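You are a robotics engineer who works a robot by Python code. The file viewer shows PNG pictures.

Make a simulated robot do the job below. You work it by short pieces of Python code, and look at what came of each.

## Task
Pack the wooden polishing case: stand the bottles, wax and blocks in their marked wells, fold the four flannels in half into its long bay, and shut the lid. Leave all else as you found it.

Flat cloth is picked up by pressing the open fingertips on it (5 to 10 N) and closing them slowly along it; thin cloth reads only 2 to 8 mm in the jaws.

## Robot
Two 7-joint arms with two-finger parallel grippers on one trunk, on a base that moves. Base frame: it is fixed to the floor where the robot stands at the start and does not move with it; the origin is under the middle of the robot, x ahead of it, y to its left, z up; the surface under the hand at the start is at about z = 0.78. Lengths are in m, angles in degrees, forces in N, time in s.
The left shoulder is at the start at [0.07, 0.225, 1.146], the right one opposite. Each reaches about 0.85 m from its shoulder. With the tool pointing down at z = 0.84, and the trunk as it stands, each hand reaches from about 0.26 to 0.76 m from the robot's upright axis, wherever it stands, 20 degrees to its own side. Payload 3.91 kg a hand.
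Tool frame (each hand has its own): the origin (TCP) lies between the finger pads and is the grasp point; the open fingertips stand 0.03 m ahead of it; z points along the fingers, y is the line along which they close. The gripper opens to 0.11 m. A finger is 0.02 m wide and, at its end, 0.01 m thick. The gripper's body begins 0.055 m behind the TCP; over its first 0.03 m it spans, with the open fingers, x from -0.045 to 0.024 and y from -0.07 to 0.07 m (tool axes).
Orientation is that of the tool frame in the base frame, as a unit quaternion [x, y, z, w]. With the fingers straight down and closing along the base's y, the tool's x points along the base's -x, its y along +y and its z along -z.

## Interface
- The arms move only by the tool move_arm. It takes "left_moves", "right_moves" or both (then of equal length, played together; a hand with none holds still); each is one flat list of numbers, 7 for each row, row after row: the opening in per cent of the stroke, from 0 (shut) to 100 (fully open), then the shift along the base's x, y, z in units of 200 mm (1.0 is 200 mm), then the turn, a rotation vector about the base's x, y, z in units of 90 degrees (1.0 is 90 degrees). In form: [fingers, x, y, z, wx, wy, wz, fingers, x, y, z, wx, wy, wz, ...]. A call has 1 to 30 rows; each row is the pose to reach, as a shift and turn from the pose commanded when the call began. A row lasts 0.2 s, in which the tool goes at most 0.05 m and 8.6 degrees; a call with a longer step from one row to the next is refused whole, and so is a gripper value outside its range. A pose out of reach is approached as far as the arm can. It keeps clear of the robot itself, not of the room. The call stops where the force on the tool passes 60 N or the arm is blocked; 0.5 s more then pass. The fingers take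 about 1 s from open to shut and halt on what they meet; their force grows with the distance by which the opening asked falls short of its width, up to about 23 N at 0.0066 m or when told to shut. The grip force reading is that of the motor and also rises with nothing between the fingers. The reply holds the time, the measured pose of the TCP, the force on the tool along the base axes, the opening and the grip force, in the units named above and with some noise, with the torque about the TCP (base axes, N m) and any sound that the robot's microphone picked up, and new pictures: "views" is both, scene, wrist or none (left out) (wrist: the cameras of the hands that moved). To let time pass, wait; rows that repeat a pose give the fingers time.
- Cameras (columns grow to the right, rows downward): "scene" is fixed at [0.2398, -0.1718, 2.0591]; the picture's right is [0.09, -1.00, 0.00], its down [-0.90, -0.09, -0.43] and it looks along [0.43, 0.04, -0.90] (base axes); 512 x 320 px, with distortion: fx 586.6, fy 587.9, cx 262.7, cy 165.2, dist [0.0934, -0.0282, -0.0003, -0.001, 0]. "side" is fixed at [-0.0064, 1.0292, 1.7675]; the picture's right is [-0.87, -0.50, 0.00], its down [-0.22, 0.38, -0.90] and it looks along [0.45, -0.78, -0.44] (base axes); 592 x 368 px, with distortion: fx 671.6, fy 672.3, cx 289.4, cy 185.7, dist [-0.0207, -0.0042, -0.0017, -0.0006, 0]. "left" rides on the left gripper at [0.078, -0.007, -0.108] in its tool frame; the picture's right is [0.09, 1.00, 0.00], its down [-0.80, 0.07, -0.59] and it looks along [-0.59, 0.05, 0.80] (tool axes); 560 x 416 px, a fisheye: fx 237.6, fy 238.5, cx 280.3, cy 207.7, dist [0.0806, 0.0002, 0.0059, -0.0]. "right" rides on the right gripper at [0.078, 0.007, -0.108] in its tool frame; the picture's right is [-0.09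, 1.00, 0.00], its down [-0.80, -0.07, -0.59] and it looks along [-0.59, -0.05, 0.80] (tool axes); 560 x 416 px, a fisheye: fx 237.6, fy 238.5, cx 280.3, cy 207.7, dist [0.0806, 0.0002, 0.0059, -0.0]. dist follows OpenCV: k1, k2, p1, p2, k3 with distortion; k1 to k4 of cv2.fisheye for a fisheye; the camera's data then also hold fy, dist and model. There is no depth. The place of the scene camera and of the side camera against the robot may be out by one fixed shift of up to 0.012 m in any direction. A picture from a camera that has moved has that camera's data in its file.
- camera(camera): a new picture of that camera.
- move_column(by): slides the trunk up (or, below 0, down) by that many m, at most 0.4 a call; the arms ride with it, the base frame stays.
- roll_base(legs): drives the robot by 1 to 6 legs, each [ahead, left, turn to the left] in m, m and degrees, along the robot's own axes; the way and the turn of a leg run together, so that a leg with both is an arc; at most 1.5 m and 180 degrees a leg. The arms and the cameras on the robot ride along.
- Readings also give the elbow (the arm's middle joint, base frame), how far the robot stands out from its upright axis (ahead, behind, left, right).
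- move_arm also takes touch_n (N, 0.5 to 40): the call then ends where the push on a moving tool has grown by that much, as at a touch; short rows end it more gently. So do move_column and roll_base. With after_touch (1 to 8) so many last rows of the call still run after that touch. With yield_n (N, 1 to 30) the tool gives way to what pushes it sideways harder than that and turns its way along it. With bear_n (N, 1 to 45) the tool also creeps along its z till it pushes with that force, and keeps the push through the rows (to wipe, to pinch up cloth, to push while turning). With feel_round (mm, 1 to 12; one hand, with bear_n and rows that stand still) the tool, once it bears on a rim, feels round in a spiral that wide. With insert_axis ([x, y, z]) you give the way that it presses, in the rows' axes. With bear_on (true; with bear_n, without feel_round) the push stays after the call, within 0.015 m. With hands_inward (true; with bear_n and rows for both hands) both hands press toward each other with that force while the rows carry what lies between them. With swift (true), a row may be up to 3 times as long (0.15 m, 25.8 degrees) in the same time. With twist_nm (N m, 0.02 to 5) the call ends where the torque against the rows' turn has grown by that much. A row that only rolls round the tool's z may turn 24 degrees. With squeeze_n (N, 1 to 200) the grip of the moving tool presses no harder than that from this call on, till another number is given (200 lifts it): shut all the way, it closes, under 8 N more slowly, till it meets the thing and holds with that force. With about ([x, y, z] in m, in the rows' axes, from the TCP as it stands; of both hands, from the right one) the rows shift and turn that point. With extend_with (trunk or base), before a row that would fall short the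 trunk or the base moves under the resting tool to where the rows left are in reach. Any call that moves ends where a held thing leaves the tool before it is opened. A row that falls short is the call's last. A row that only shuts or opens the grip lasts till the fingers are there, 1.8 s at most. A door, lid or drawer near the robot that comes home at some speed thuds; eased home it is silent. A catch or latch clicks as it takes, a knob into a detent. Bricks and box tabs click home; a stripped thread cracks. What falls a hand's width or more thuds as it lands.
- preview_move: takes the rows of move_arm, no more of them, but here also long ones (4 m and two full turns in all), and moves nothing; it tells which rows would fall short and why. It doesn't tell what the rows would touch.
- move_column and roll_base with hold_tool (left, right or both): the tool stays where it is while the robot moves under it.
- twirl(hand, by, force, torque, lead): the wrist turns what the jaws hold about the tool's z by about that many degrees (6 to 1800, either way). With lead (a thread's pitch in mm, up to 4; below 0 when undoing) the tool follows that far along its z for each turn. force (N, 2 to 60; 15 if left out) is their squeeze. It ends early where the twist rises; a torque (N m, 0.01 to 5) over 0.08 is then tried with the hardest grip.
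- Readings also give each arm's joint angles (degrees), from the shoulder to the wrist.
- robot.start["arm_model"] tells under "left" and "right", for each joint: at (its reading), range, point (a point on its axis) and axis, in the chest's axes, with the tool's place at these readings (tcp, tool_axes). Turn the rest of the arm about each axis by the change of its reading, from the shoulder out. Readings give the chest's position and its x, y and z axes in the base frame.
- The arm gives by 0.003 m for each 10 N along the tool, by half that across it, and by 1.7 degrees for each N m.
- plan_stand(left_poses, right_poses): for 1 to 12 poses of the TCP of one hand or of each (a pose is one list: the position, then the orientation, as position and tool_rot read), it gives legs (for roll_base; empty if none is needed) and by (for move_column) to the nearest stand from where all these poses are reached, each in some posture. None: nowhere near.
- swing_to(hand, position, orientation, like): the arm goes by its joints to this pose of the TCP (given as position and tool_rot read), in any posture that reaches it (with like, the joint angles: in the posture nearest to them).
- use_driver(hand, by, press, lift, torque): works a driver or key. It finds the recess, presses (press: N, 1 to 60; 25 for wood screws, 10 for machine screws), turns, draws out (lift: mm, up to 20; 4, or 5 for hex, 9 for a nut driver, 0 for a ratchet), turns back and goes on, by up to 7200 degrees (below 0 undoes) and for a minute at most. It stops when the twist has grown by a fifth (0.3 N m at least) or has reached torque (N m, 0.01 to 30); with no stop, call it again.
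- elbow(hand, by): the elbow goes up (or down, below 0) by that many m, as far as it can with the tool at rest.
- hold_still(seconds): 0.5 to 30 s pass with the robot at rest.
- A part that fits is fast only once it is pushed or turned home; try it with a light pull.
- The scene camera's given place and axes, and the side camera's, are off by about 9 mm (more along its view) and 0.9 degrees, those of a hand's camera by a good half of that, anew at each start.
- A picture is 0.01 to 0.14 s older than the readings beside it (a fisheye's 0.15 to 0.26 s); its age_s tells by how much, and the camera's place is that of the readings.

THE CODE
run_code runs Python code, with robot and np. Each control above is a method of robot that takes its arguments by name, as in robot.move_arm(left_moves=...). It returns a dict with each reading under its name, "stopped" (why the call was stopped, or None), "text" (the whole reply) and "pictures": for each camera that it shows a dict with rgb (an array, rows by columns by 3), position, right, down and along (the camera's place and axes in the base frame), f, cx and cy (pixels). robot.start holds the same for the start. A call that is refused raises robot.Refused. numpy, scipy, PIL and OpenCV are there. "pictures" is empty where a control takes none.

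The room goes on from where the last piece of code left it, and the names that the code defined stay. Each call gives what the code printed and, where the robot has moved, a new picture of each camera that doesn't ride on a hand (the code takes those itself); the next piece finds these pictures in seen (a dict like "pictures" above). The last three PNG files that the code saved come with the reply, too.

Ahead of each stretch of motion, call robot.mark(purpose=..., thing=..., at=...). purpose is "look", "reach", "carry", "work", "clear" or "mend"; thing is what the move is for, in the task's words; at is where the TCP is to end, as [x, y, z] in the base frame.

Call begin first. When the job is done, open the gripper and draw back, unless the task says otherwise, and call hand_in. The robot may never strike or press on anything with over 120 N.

Request:
begin()

```text
The code runs in /workdir/runs/start0.
time: 0.0
left_position: [0.5076, 0.1116, 1.1553]
left_tool_rot: [0.001, 1.0, 0.0, 0.0]
left_ft_force: [0.0, 0.0, 0.0]
left_wrist_torque: [0.0, 0.0, 0.0]
left_opening: 0.11
left_grasp_force: 0.1
left_joint angles: [149.4, 9.9, -133.5, 80.7, -77.2, 61.0, 144.1]
left_elbow: [0.234, 0.262, 1.396]
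right_position: [0.4999, -0.3581, 1.1204]
right_tool_rot: [0.0, 1.0, 0.001, 0.0]
right_ft_force: [0.0, 0.0, 0.0]
right_wrist_torque: [0.0, 0.0, 0.0]
right_opening: 0.11
right_grasp_force: 0.0
right_joint angles: [-25.8, 146.1, 27.5, 83.7, -83.2, 49.4, 113.9]
right_elbow: [0.197, -0.384, 1.367]
trunk travel left (down, up): [-0.641, 0.299]
robot x, y, heading: [-0.0009, 0.0007, 0.2]
stands out: [0.56, 0.26, 0.34, 0.46]
chest position: [0.0046, -0.0012, 1.1458]
chest axes: [[1.0, 0.0, -0.0041], [0.0, 1.0, 0.001], [0.0041, -0.001, 1.0]]
at 0 s; pictures: scene, side
```

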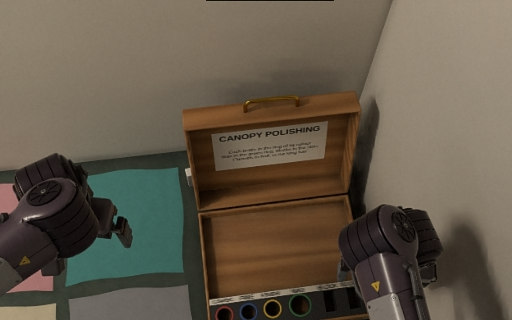

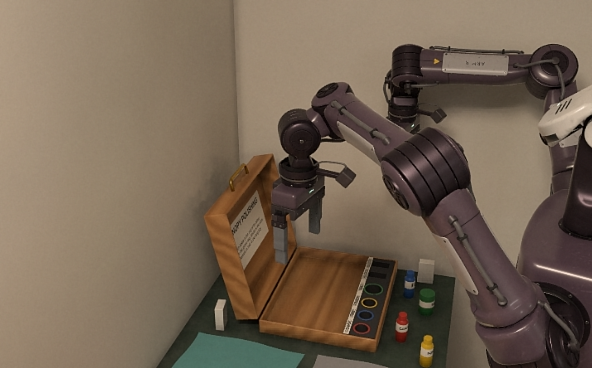

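```python
import numpy as np, cv2
from PIL import Image
def save(p,name,s=2):
    im=Image.fromarray(p['rgb']); im=im.resize((im.width*s,im.height*s),Image.LANCZOS); im.save(name)
print(robot.start.keys())
P={}
for c in ['scene','side','left','right']:
    r=robot.camera(camera=c)
    P[c]=r['pictures'][c]
    print(c,{k:v for k,v in P[c].items() if k!='rgb'})
P0=dict(P)
save(P['left'],'l.png');save(P['right'],'r.png');save(P['scene'],'s.png',3)
print(robot.start['arm_model'])
```

```text
dict_keys(['stopped', 'text', 'time', 'left_position', 'left_tool_rot', 'left_ft_force', 'left_wrist_torque', 'left_opening', 'left_grasp_force', 'left_joint angles', 'left_elbow', 'right_position', 'right_tool_rot', 'right_ft_force', 'right_wrist_torque', 'right_opening', 'right_grasp_force', 'right_joint angles', 'right_elbow', 'trunk travel left (down, up)', 'robot x, y, heading', 'stands out', 'chest position', 'chest axes', 'pictures', 'arm_model'])
scene {'position': array([ 0.2398, -0.1718,  2.0591]), 'right': array([ 0.0947, -0.9955,  0.    ]), 'down': array([-0.8982, -0.0854, -0.4311]), 'along': array([ 0.4292,  0.0408, -0.9023]), 'f': 586.6, 'cx': 262.7, 'cy': 165.2, 'fy': 587.9, 'dist': array([ 0.0934, -0.0282, -0.0003, -0.001 ,  0.    ]), 'model': 'radial', 'age_s': 0.107}
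side {'position': array([-0.0064,  1.0292,  1.7675]), 'right': array([-0.8659, -0.5002,  0.    ]), 'down': array([-0.2203,  0.3814, -0.8978]), 'along': array([ 0.449 , -0.7774, -0.4405]), 'f': 671.6, 'cx': 289.4, 'cy': 185.7, 'fy': 672.3, 'dist': array([-0.0207, -0.0042, -0.0017, -0.0006,  0.    ]), 'model': 'radial', 'age_s': 0.09}
left {'position': array([0.4296, 0.1048, 1.2637]), 'right': array([-8.630e-02,  9.963e-01, -1.000e-04]), 'down': array([0.8015, 0.0695, 0.5939]), 'along': array([ 0.5917,  0.0511, -0.8046]), 'f': 237.6, 'cx': 280.3, 'cy': 207.7, 'fy': 238.5, 'dist': array([ 0.0806,  0.0002,  0.0059, -0.    ]), 'model': 'fisheye', 'age_s': 0.239}
right {'position': array([ 0.4222, -0.3515,  1.2278]), 'right': array([0.0889, 0.996 , 0.0022]), 'down': array([ 0.8009, -0.0728,  0.5943]), 'along': array([ 0.5922, -0.0511, -0.8042]), 'f': 237.6, 'cx': 280.3, 'cy': 207.7, 'fy': 238.5, 'dist': array([ 0.0806,  0.0002,  0.0059, -0.    ]), 'model': 'fisheye', 'age_s': 0.223}
{'left': {'at': [149.41, 9.88, -133.5, 80.74, -77.21, 61.05, 144.14], 'range': [[-66.0, 170.0], [-23.0, 147.0], [-147.0, 147.0], [2.0, 144.0], [-84.0, 84.0], [-115.0, 115.0], [-172.0, 172.0]], 'point': [[0.0654, 0.1562, 0.0003], [0.0654, 0.2262, 0.0002], [0.1102, 0.2417, 0.0767], [0.2279, 0.2636, 0.2504], [0.4432, 0.0762, 0.2395], [0.4967, 0.1145, 0.2035], [0.4972, 0.1144, 0.1485]], 'axis': [[0.0, -1.0, 0.001], [-0.8629, 0.0005, 0.5054], [-0.4979, -0.1725, -0.8499], [0.5661, 0.6777, -0.4693], [-0.3857, -0.2853, -0.8774], [-0.5851, 0.811, -0.0065], [-0.0078, 0.0024, 1.0]], 'slides': [False, False, False, False, False, False, False], 'tcp': [0.4982, 0.1141, 0.0135], 'tool_axes': [[-1.0, 0.0009, -0.0078], [0.0009, 1.0, -0.0024], [0.0078, -0.0024, -1.0]]}, 'right': {'at': [-25.84, 146.14, 27.52, 83.71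, -83.22, 49.41, 113.89], 'range': [[-66.0, 170.0], [-23.0, 147.0], [-147.0, 147.0], [2.0, 144.0], [-84.0, 84.0], [-115.0, 115.0], [-172.0, 172.0]], 'point': [[0.0654, -0.1538, 0.0006], [0.0654, -0.2238, 0.0007], [0.0977, -0.2739, 0.0681], [0.1913, -0.3831, 0.2225], [0.4657, -0.3037, 0.2181], [0.4892, -0.3558, 0.1695], [0.4896, -0.3557, 0.1145]], 'axis': [[0.0, -1.0, 0.001], [-0.9017, 0.0005, 0.4323], [0.359, -0.5564, 0.7494], [-0.203, 0.7371, 0.6446], [0.257, -0.5951, 0.7615], [0.9143, 0.405, 0.0079], [0.0086, 0.0002, -1.0]], 'slides': [False, False, False, False, False, False, False], 'tcp': [0.4908, -0.3557, -0.0205], 'tool_axes': [[-1.0, 0.0, -0.0086], [0.0, 1.0, 0.0002], [0.0086, 0.0002, -1.0]]}}
at 0 s; pictures: l.png, r.png, s.png
```

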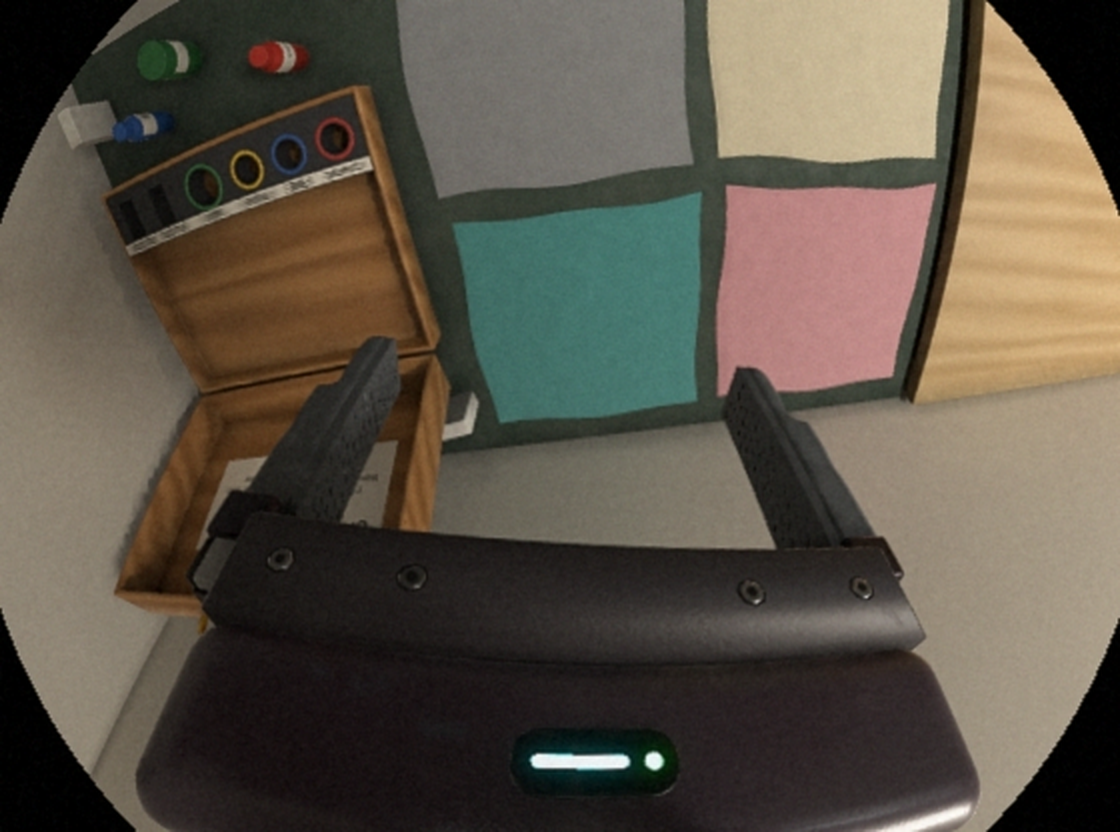

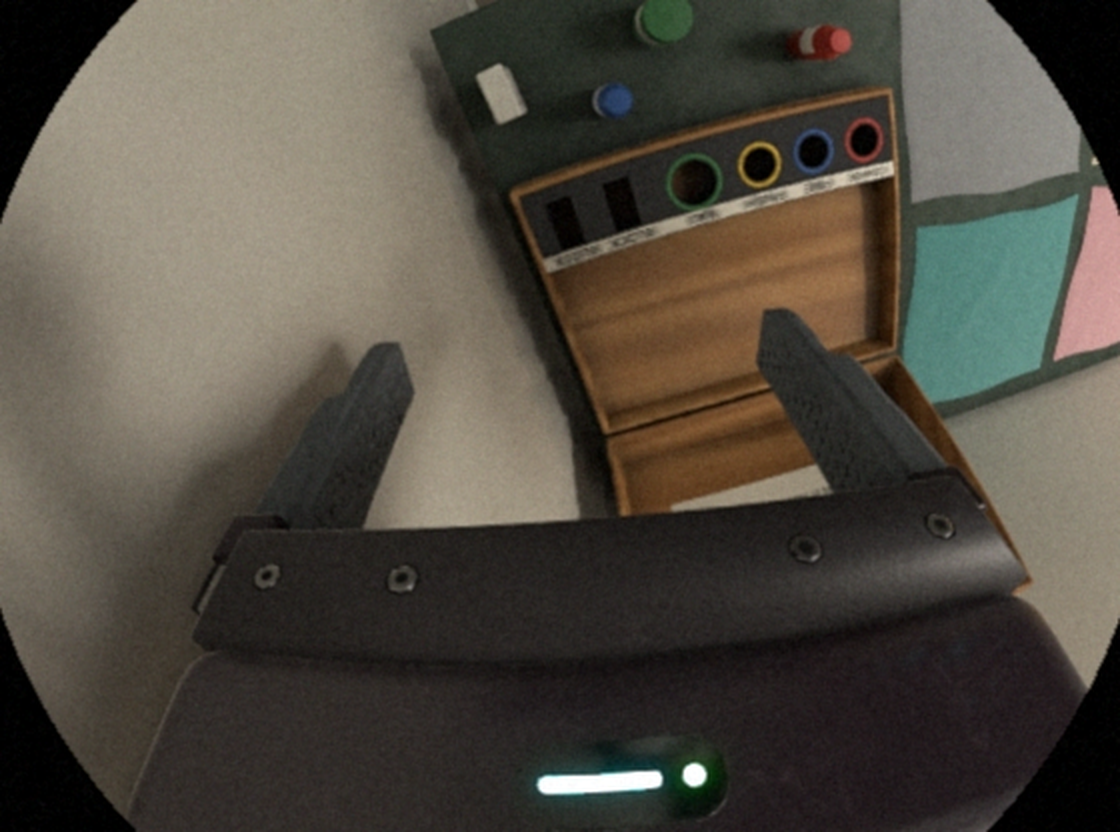

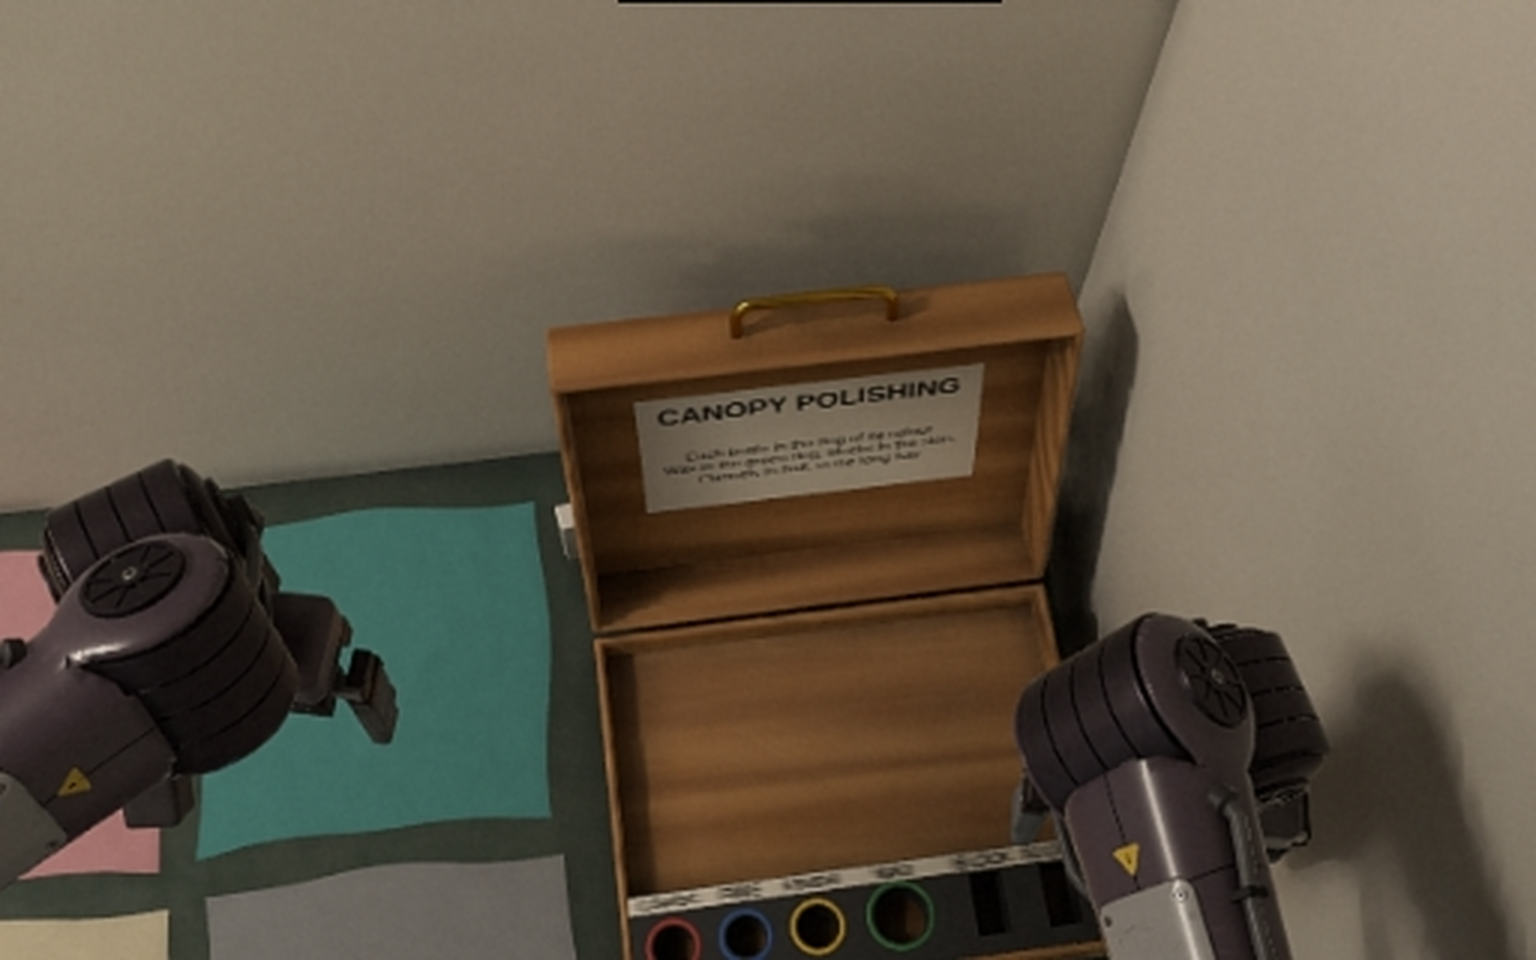

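```python
def avg(c,n=6):
    ims=[];p=None
    for i in range(n):
        p=robot.camera(camera=c)['pictures'][c]; ims.append(p['rgb'].astype(float))
    p=dict(p); p['rgb']=np.clip(np.mean(ims,0),0,255).astype(np.uint8); return p
def K(p): return np.array([[p['f'],0,p['cx']],[0,p['fy'],p['cy']],[0,0,1.]])
def Rm(p): return np.array([p['right'],p['down'],p['along']])
def ray(p,uv):
    uv=np.array(uv,float).reshape(-1,1,2)
    if p['model']=='fisheye': n=cv2.fisheye.undistortPoints(uv,K(p),np.array(p['dist'],float).reshape(4,1))
    else: n=cv2.undistortPoints(uv,K(p),np.array(p['dist'],float))
    n=n.reshape(-1,2); d=np.c_[n,np.ones(len(n))]@Rm(p)
    return d/np.linalg.norm(d,axis=1,keepdims=True)
def proj(p,X):
    X=np.array(X,float).reshape(-1,3); c=(X-p['position'])@Rm(p).T
    if p['model']=='fisheye':
        r=np.hypot(c[:,0],c[:,1]); th=np.arctan2(r,c[:,2]); k=p['dist']
        td=th*(1+k[0]*th**2+k[1]*th**4+k[2]*th**6+k[3]*th**8); s=td/np.maximum(r,1e-9)
        return np.c_[p['f']*c[:,0]*s+p['cx'],p['fy']*c[:,1]*s+p['cy']]
    u,_=cv2.projectPoints(c,np.zeros(3),np.zeros(3),K(p),np.array(p['dist'],float)); return u.reshape(-1,2)
def onz(p,uv,z):
    d=ray(p,uv); t=(z-p['position'][2])/d[:,2]; return p['position']+d*t[:,None]
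def tri(obs):
    A=np.zeros((3,3));b=np.zeros(3)
    for p,uv in obs:
        d=ray(p,uv)[0]; M=np.eye(3)-np.outer(d,d); A+=M; b+=M@p['position']
    X=np.linalg.solve(A,b)
    return X.round(4),[np.round(proj(p,X)[0]-uv,1).tolist() for p,uv in obs]
def crop(p,box,name,s=6,gain=1.0,grid=10):
    x0,y0,x1,y1=box
    im=p['rgb'][y0:y1,x0:x1].astype(float)*gain
    im=cv2.resize(np.clip(im,0,255).astype(np.uint8),None,fx=s,fy=s,interpolation=cv2.INTER_CUBIC)
    if grid:
        for x in range((x0//grid+1)*grid,x1,grid):
            X=int((x-x0+.5)*s); cv2.line(im,(X,0),(X,8),(255,255,0),1)
            if x%(2*grid)==0: cv2.putText(im,str(x),(X-12,22),0,0.4,(255,255,0),1)
        for y in range((y0//grid+1)*grid,y1,grid):
            Y=int((y-y0+.5)*s); cv2.line(im,(0,Y),(8,Y),(255,255,0),1)
            if y%(2*grid)==0: cv2.putText(im,str(y),(10,Y+4),0,0.4,(255,255,0),1)
    Image.fromarray(im).save(name)
def ortho(p,xr,yr,z,name=None,res=0.001,gain=1.3,grid=0.05):
    # up = +x, left=+y
    xs=np.arange(xr[1],xr[0],-res); ys=np.arange(yr[1],yr[0],-res)
    Y,X=np.meshgrid(ys,xs); uv=proj(p,np.c_[X.ravel(),Y.ravel(),np.full(X.size,z)]).astype(np.float32)
    im=cv2.remap(p['rgb'],uv[:,0].reshape(X.shape),uv[:,1].reshape(X.shape),cv2.INTER_CUBIC)
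    im=np.clip(im*float(gain),0,255).astype(np.uint8)
    if name:
        o=im.copy()
        for x in np.arange(np.ceil(xr[0]/grid)*grid,xr[1],grid):
            r=int(round((xr[1]-x)/res)); cv2.line(o,(0,r),(o.shape[1],r),(255,255,255),1); cv2.putText(im,'%.2f'%x,(2,r-2),0,0.4,(255,255,0),1)
        for y in np.arange(np.ceil(yr[0]/grid)*grid,yr[1],grid):
            c=int(round((yr[1]-y)/res)); cv2.line(o,(c,0),(c,o.shape[0]),(255,255,255),1); cv2.putText(im,'%.2f'%y,(c+2,12),0,0.4,(255,255,0),1)
        Image.fromarray(cv2.addWeighted(im,0.8,o,0.2,0)).save(name)
    return im
for c in P: P[c]=avg(c,8)
P0=dict(P)
crop(P['side'],(160,140,470,368),'a.png',5,1.4)
crop(P['scene'],(170,80,380,320),'b.png',5,1.5)
crop(P['right'],(200,0,470,230),'c.png',5,1.4)
```

```text
at 0 s; pictures: a.png, b.png, c.png
```

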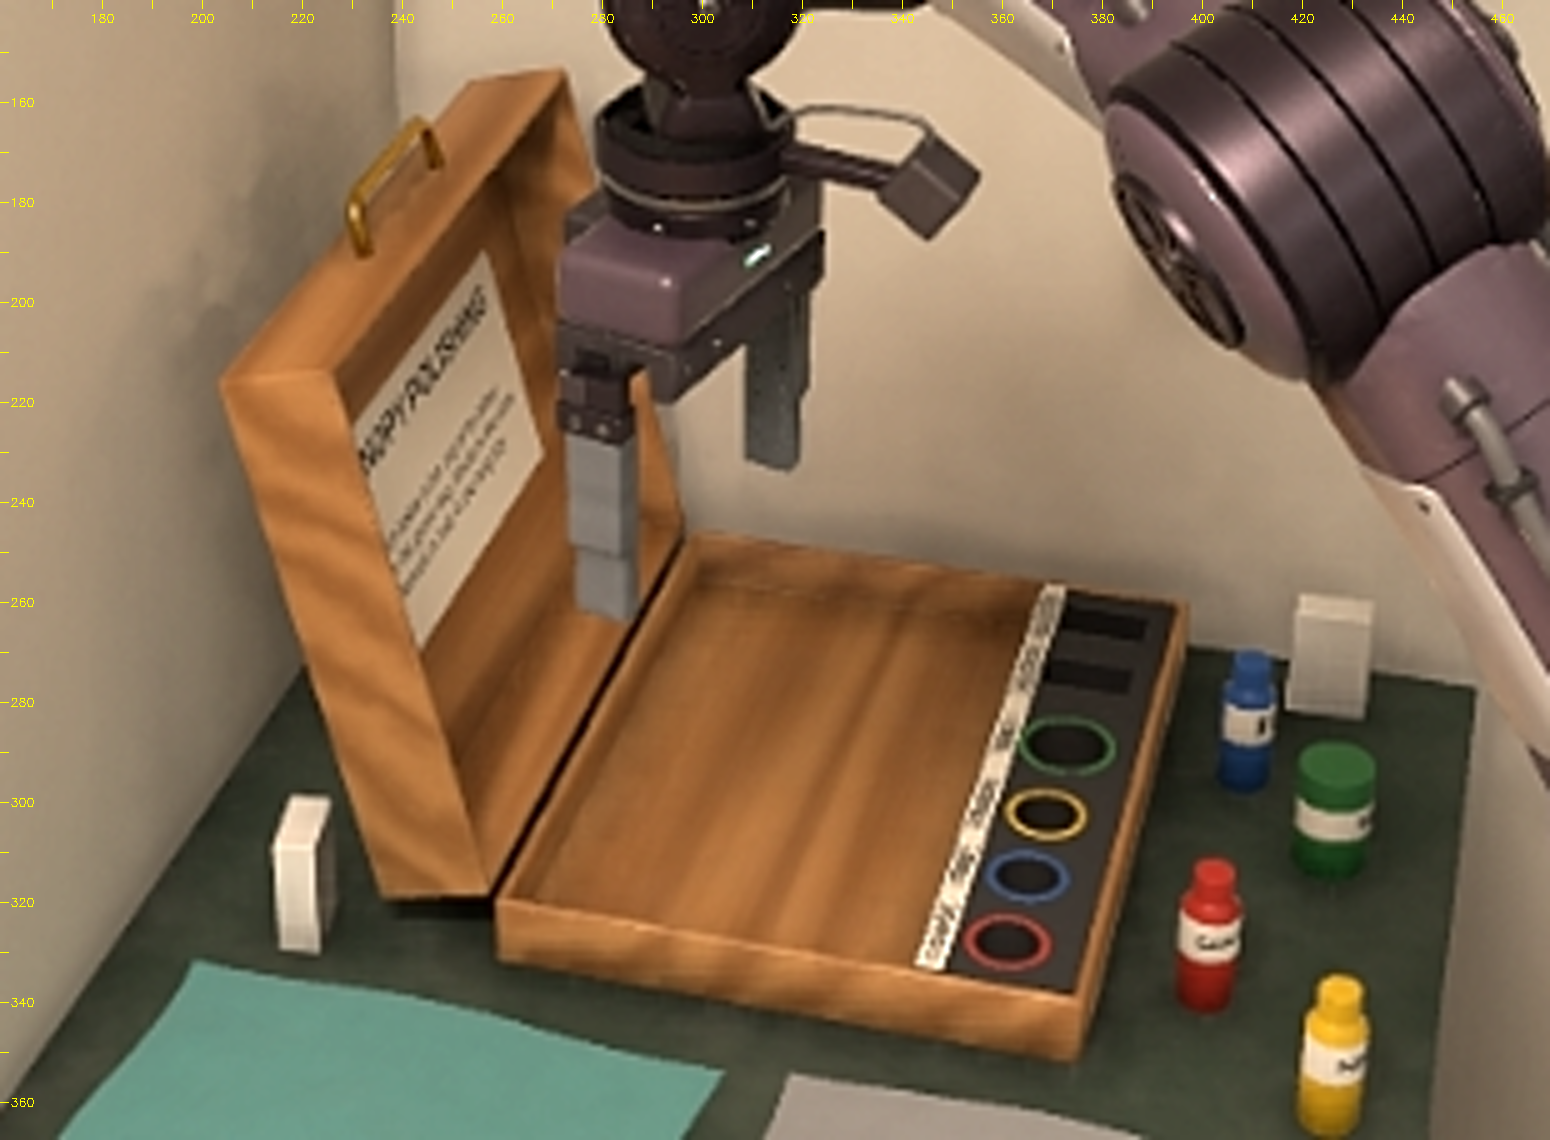

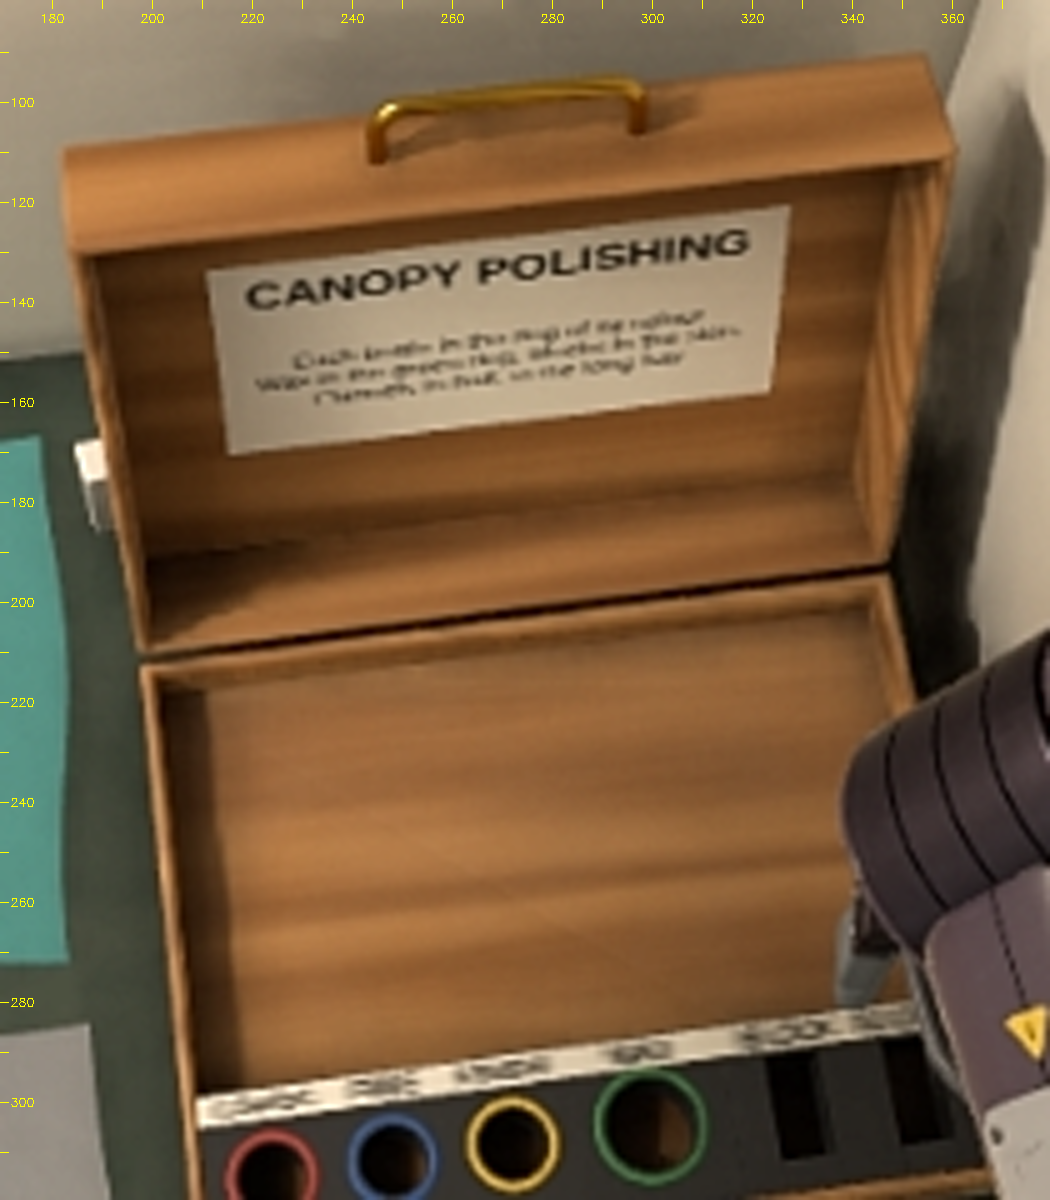

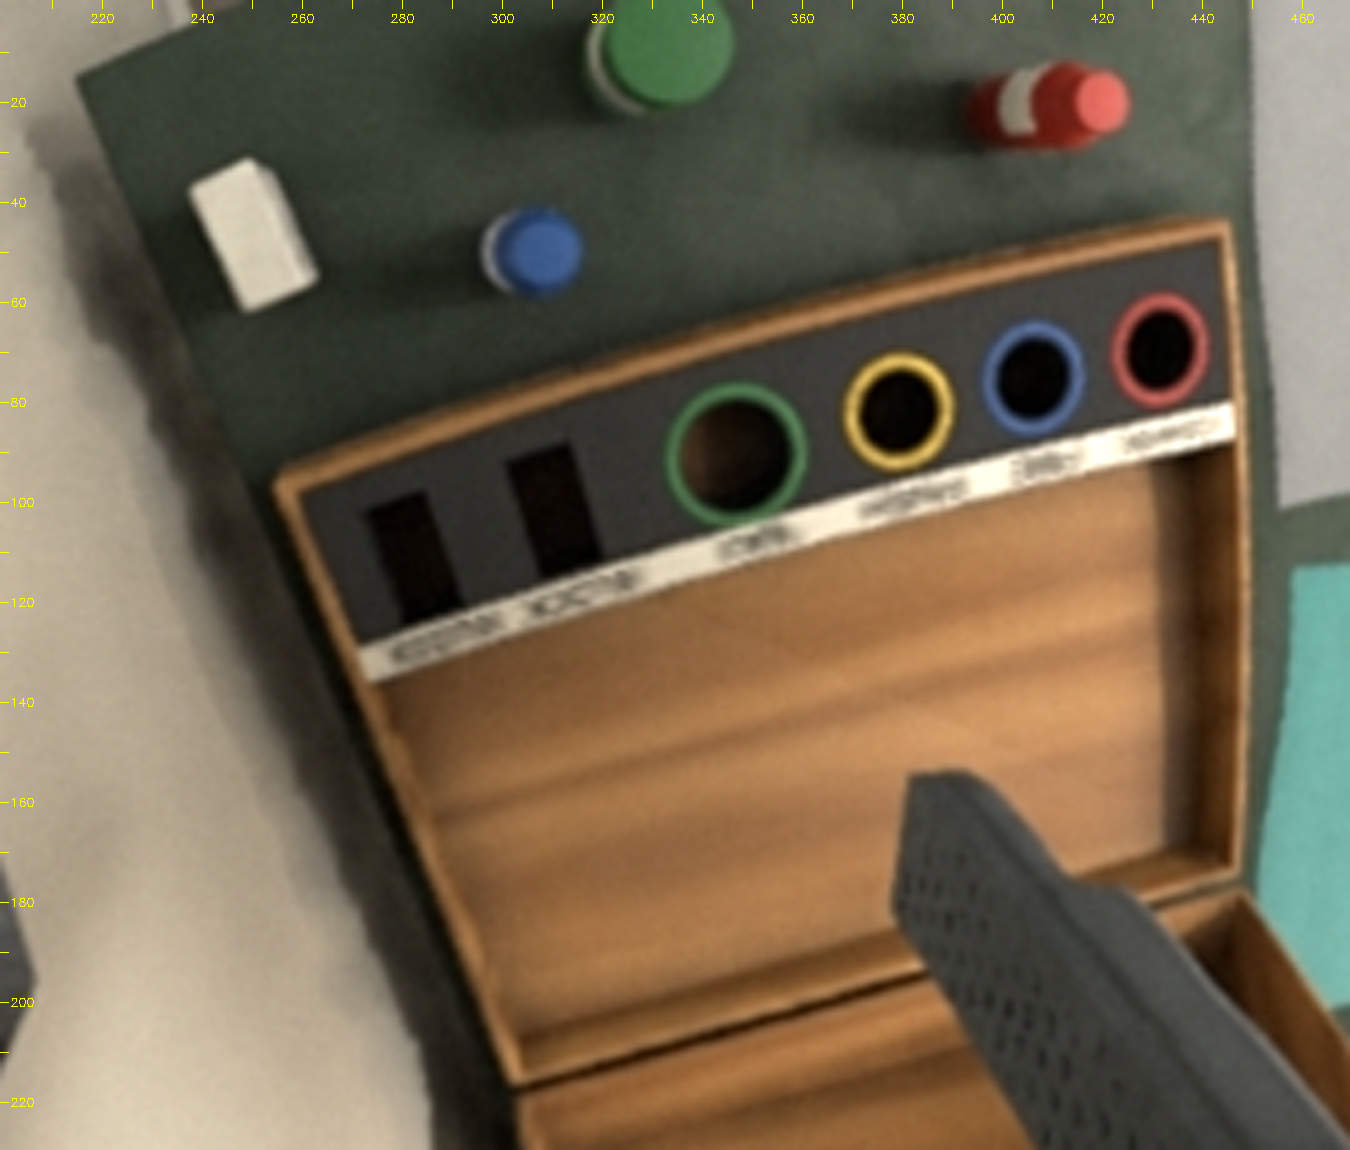

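```python
crop(P['left'],(20,0,270,250),'a.png',5,1.6)
crop(P['left'],(180,0,500,240),'b.png',4,1.4)
ortho(P['left'],(0.2,1.0),(-0.5,0.7),0.78,'c.png',0.001)
```

```text
at 0 s; pictures: a.png, b.png, c.png
```

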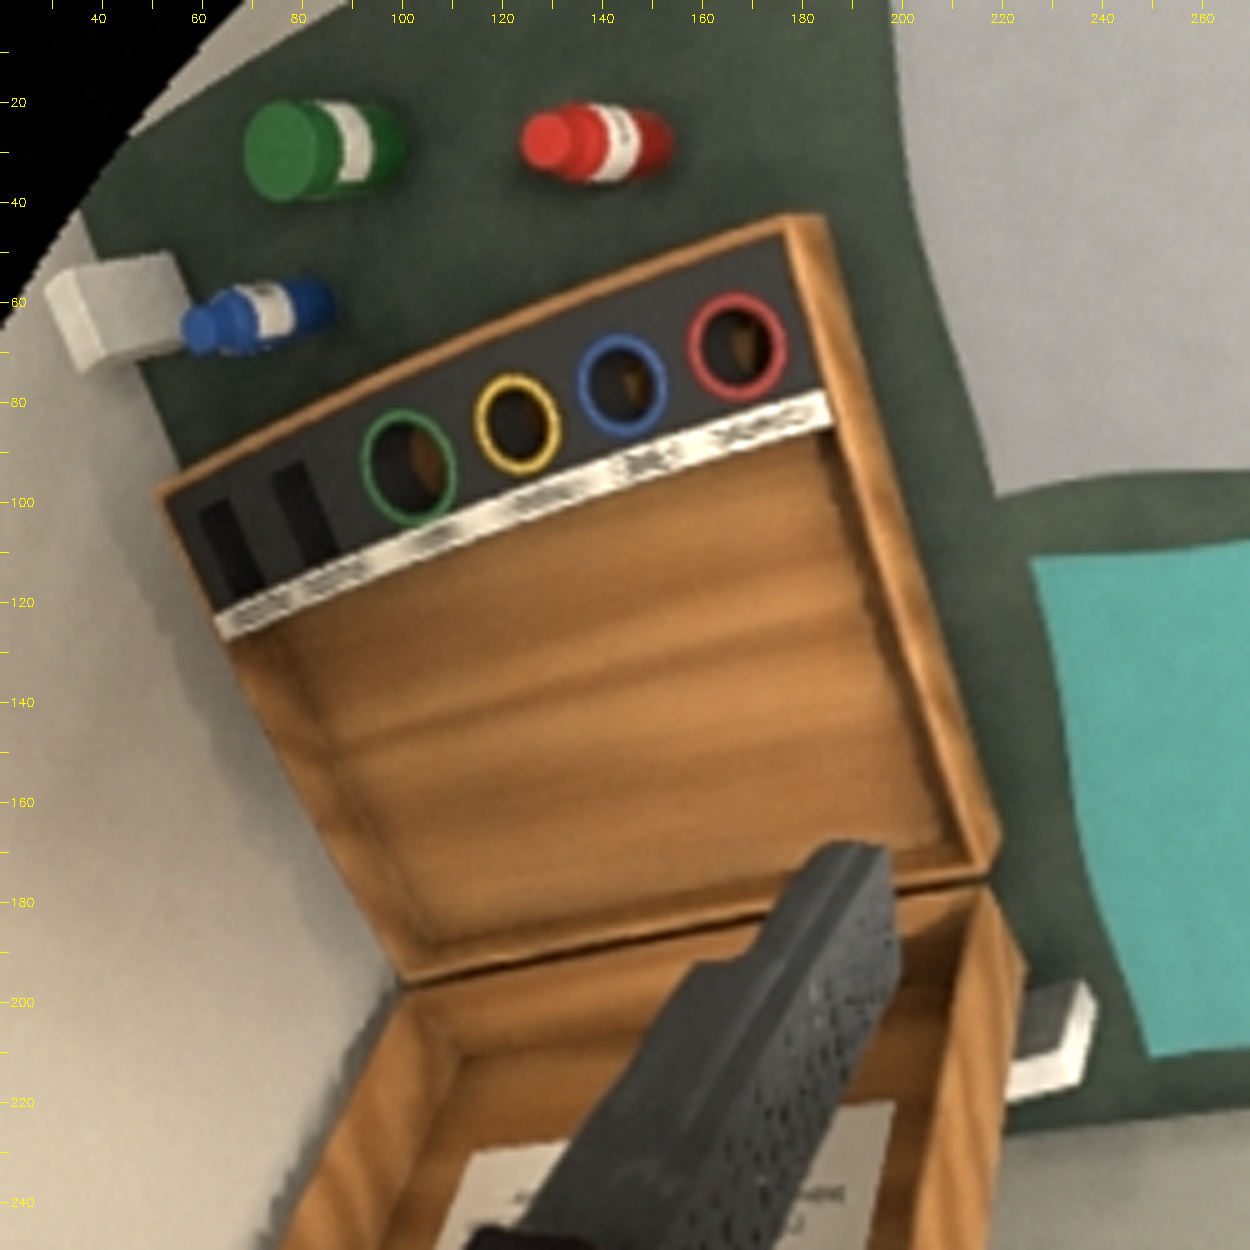

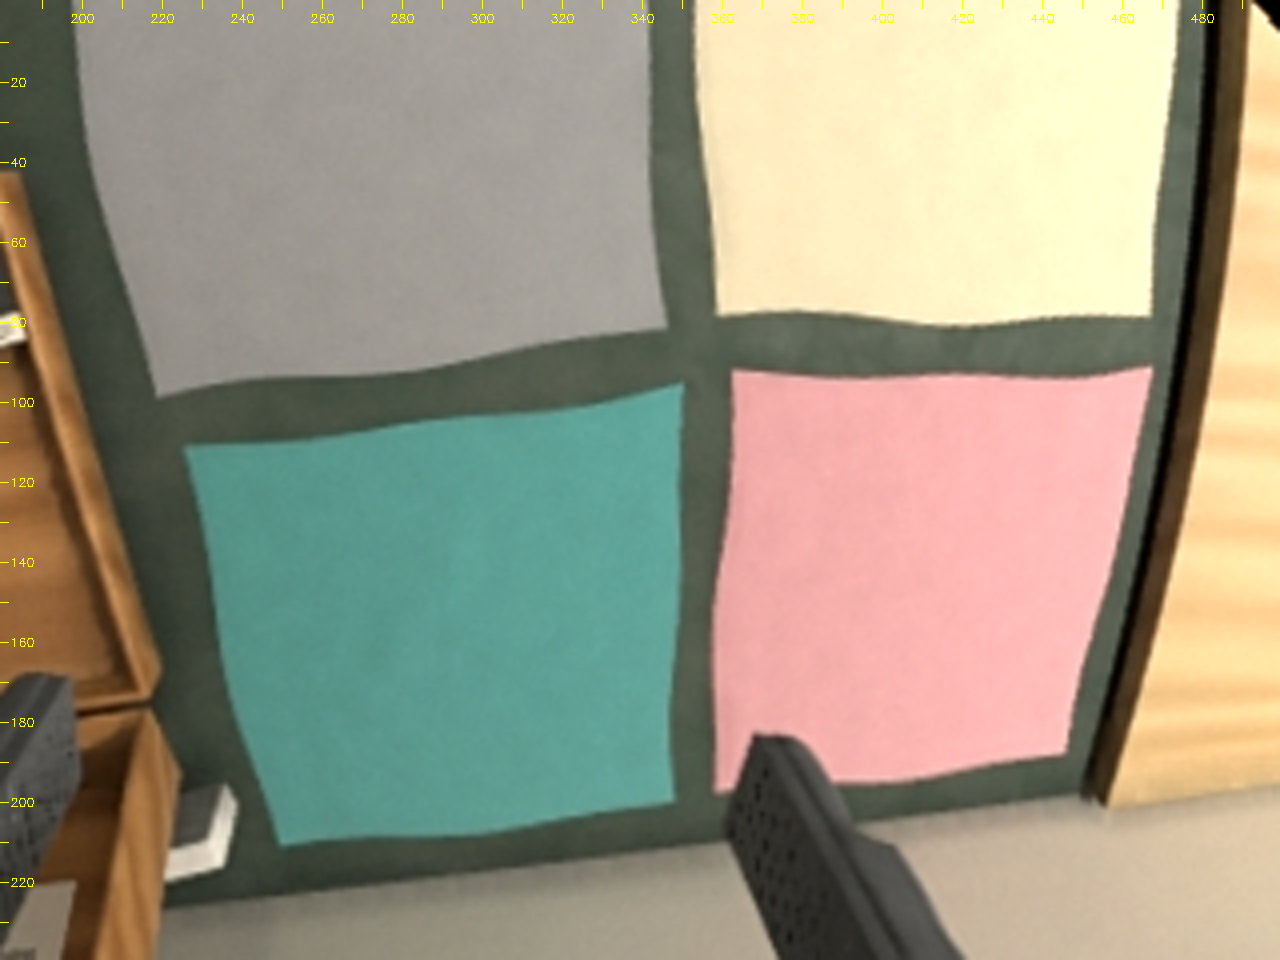

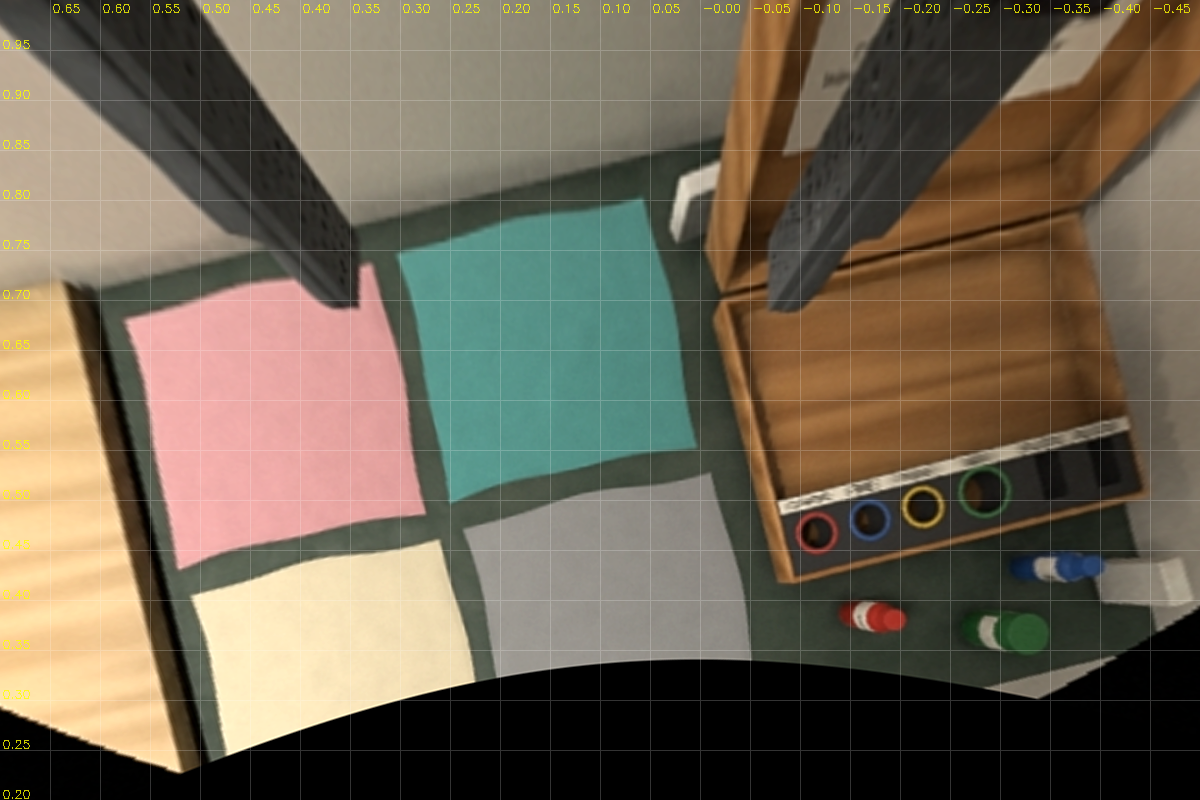

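```python
from scipy.optimize import least_squares
from scipy.spatial.transform import Rotation as Rot
OBS=[] # (cam, pic, name, uv, sigma)
def add(cam,p,d,s=0.5):
    for k,v in d.items(): OBS.append((cam,p,k,np.array(v,float),s))
add('side',P0['side'],dict(wr=(360.7,327.7),wb=(364.9,314.5),wy=(368.5,302.3),wg=(372.9,288.7),cNL=(375.9,339.1),cNR=(397.5,259.9),cFL=(258.9,319.3),cFR=(297.1,245.7),bNL=(374.7,351.7),bFL=(259.1,331.5),tFR=(198.1,331.7),tNR=(304.3,353.9),gFR=(317.3,354.3),lBL=(203.5,215.7),lRL=(225.7,213.9),lBR=(254.3,155.9),lRR=(272.5,153.1),red=(402.3,313.1),blue=(410.1,271.1),green=(426.7,291.5)))
add('scene',P0['scene'],dict(wr=(223.9,314.5),wb=(248.1,311.5),wy=(272.1,308.3),wg=(299.7,304.7),cFL=(197.5,212.5),cFR=(347.1,194.3),lBL=(181.9,109.3),lBR=(354.3,90.3),lRL=(183.7,129.9),lRR=(360.9,109.7),tFR=(177.5,166.7),tNR=(183.1,272.1),gFR=(187.3,284.3),tNL=(64.8,286.2),gFL=(68.2,298.8),yFR=(55.5,302.8),pNR=(52.8,290.2)))
add('right',P0['right'],dict(wr=(431.7,69.3),wb=(406.3,75.1),wy=(379.3,81.7),wg=(346.7,90.5),cNL=(445.5,43.5),cNR=(254.1,96.1),cFL=(448.1,174.5),cFR=(301.9,216.5),red=(419.9,19.9),blue=(309.1,49.5),green=(333.9,7.9),gFR=(455.5,101.5),tNR=(458.3,112.7)))
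add('left',P0['left'],dict(wr=(166.9,68.7),wb=(143.9,76.5),wy=(122.9,84.5),wg=(101.3,93.1),cNL=(177.5,42.3),cNR=(49.9,97.5),cFL=(217.1,174.5),cFR=(100.1,196.1),bNL=(184.3,42.5),bFL=(219.9,166.5),red=(128.5,27.9),blue=(59.3,65.3),green=(75.7,29.7),gFR=(218.7,98.9),tNR=(225.7,110.7),tFR=(249.7,210.9),tNL=(350.5,94.8),gFL=(346.5,81.5),yFR=(358.8,78.5),pNR=(362.5,91.5)))
CAMS=['scene','side','left','right']
COR={c:np.zeros(6) for c in CAMS}
def cor(cam,p,x=None):
    x=COR[cam] if x is None else x
    R=Rm(p); q=dict(p); q['position']=p['position']+x[:3]@R
    R2=Rot.from_rotvec(x[3:]).as_matrix().T@R
    q['right'],q['down'],q['along']=R2; return q
LEVEL=[['wr','wb','wy','wg'],['cNL','cNR','cFL','cFR'],['tFR','tNR','gFR','tNL','gFL','yFR','pNR']]
KNOWN={} # name->(xyz, sigma3)
def BA(verbose=True):
    global PT
    names=sorted({o[2] for o in OBS}); names=[n for n in names if sum(o[2]==n for o in OBS)>1 or n in KNOWN]
    X0=[KNOWN[n][0] if n in KNOWN else tri([(cor(o[0],o[1]),o[3]) for o in OBS if o[2]==n])[0] for n in names]
    groups={}
    for o in OBS:
        if o[2] in names: groups.setdefault((o[0],id(o[1])),[]).append(o)
    def res(x):
        C={c:x[6*i:6*i+6] for i,c in enumerate(CAMS)}; X=dict(zip(names,x[24:].reshape(-1,3))); r=[]
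        for (c,_),os_ in groups.items():
            uv=proj(cor(c,os_[0][1],C[c]),[X[o[2]] for o in os_])
            r.append(((uv-np.array([o[3] for o in os_]))/np.array([o[4] for o in os_])[:,None]).ravel())
        for c in CAMS:
            f=1 if c in('scene','side') else 0.5
            r.append(C[c][:3]/(0.007*f)); r.append(C[c][3:]/np.radians(0.6*f))
        for L in LEVEL:
            z=np.array([X[n][2] for n in L if n in X]); r.append((z-z.mean())/0.0007)
        for n,(v,s) in KNOWN.items():
            if n in X: r.append((X[n]-v)/s)
        return np.concatenate(r)
    s=least_squares(res,np.r_[np.concatenate([COR[c] for c in CAMS]),np.ravel(X0)],loss='soft_l1',f_scale=2,x_scale=0.01)
    for i,c in enumerate(CAMS): COR[c]=s.x[6*i:6*i+6]
    PT=dict(zip(names,s.x[24:].reshape(-1,3)))
    if verbose:
        for c in CAMS: print(c,(COR[c][:3]*1000).round(1),np.degrees(COR[c][3:]).round(2))
        for n in names: print(n,PT[n].round(4),[ (o[0][:2],np.round(proj(cor(o[0],o[1]),PT[n])[0]-o[3],1).tolist()) for o in OBS if o[2]==n and np.abs(proj(cor(o[0],o[1]),PT[n])[0]-o[3]).max()>0.8])
BA()
```

```text
scene [4.9 2.9 1. ] [-0.8   0.65 -1.11]
side [-1.9  6.1  2.7] [0.26 0.06 0.03]
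left [ 3.  -1.1 -4.6] [ 0.13  0.03 -0.18]
right [-1.2  2.8  2.5] [-0.36 -0.32  0.36]
bFL [ 0.6736 -0.0086  0.7883] []
bNL [ 0.4139 -0.0724  0.7912] []
blue [ 0.4295 -0.3124  0.86  ] []
cFL [ 0.6737 -0.0073  0.8233] []
cFR [ 0.7563 -0.3366  0.8228] []
cNL [ 0.4139 -0.0735  0.8234] []
cNR [ 0.4953 -0.4024  0.8229] []
gFL [0.4654 0.238  0.788 ] []
gFR [ 0.5218 -0.0062  0.788 ] []
green [ 0.3709 -0.2715  0.8445] []
lBL [0.7902 0.0205 1.0724] []
lBR [ 0.8717 -0.3078  1.0725] []
lRL [0.7405 0.0077 1.0841] []
lRR [ 0.8226 -0.3204  1.0854] []
pNR [0.4796 0.2742 0.788 ] []
red [ 0.3844 -0.146   0.8589] []
tFR [0.7943 0.062  0.788 ] []
tNL [0.4902 0.2514 0.788 ] []
tNR [0.5461 0.0074 0.788 ] []
wb [ 0.4718 -0.1444  0.8234] []
wg [ 0.4978 -0.2494  0.8233] []
wr [ 0.4599 -0.0957  0.8234] []
wy [ 0.4841 -0.193   0.8233] []
yFR [0.4551 0.2616 0.7879] []
at 0 s; pictures: none, as the robot has not moved
```

```python
TH=np.radians(14.15); U=np.array([np.cos(TH),np.sin(TH),0]); V=np.array([-np.sin(TH),np.cos(TH),0]); Z=np.array([0,0,1.])
def B(u,v,z): return U*u+V*v+Z*z
def C_(X): X=np.array(X); return np.stack([X@U,X@V,X[...,2]],-1)
def orthoC(p,ur,vr,z,name=None,res=0.001,gain=1.3,grid=0.05):
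    xs=np.arange(ur[1],ur[0],-res); ys=np.arange(vr[1],vr[0],-res)
    Y,X=np.meshgrid(ys,xs); W=X.ravel()[:,None]*U+Y.ravel()[:,None]*V+Z*z
    uv=proj(p,W).astype(np.float32)
    im=cv2.remap(p['rgb'],uv[:,0].reshape(X.shape),uv[:,1].reshape(X.shape),cv2.INTER_CUBIC)
    im=np.clip(im*float(gain),0,255).astype(np.uint8)
    if name:
        o=im.copy(); im2=im.copy()
        for x in np.arange(np.ceil(ur[0]/grid)*grid,ur[1],grid):
            r=int(round((ur[1]-x)/res)); cv2.line(o,(0,r),(o.shape[1],r),(255,255,255),1); cv2.putText(im2,'%.2f'%x,(2,r-2),0,0.4,(255,255,0),1)
        for y in np.arange(np.ceil(vr[0]/grid)*grid,vr[1],grid):
            c=int(round((vr[1]-y)/res)); cv2.line(o,(c,0),(c,o.shape[0]),(255,255,255),1); cv2.putText(im2,'%.2f'%y,(c+2,12),0,0.4,(255,255,0),1)
        Image.fromarray(cv2.addWeighted(im2,0.8,o,0.2,0)).save(name)
    return im
Q={c:cor(c,P0[c]) for c in CAMS}
for n in PT: print(n,C_(PT[n]).round(4))
orthoC(Q['right'],(0.36,0.48),(-0.53,-0.15),0.8233,'a.png',0.00025,1.8,0.02)
orthoC(Q['side'],(0.2,0.9),(-0.6,0.1),0.787,'b.png',0.0007,1.5,0.05)
orthoC(Q['left'],(0.2,0.9),(-0.25,0.55),0.788,'c.png',0.0007,1.3,0.05)
```

```text
bFL [ 0.6511 -0.173   0.7883]
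bNL [ 0.3837 -0.1714  0.7912]
blue [ 0.3401 -0.4079  0.86  ]
cFL [ 0.6515 -0.1718  0.8233]
cFR [ 0.6511 -0.5112  0.8228]
cNL [ 0.3833 -0.1724  0.8234]
cNR [ 0.3819 -0.5113  0.8229]
gFL [0.5094 0.117  0.788 ]
gFR [ 0.5045 -0.1336  0.788 ]
green [ 0.2933 -0.3539  0.8445]
lBL [ 0.7713 -0.1733  1.0724]
lBR [ 0.77   -0.5116  1.0725]
lRL [ 0.7199 -0.1736  1.0841]
lRR [ 0.7193 -0.5117  1.0854]
pNR [0.5321 0.1486 0.788 ]
red [ 0.337  -0.2355  0.8589]
tFR [ 0.7854 -0.134   0.788 ]
tNL [0.5368 0.1239 0.788 ]
tNR [ 0.5313 -0.1263  0.788 ]
wb [ 0.4222 -0.2554  0.8234]
wg [ 0.4217 -0.3635  0.8233]
wr [ 0.4225 -0.2052  0.8234]
wy [ 0.4222 -0.3055  0.8233]
yFR [0.5052 0.1424 0.7879]
at 0 s; pictures: a.png, b.png, c.png
```

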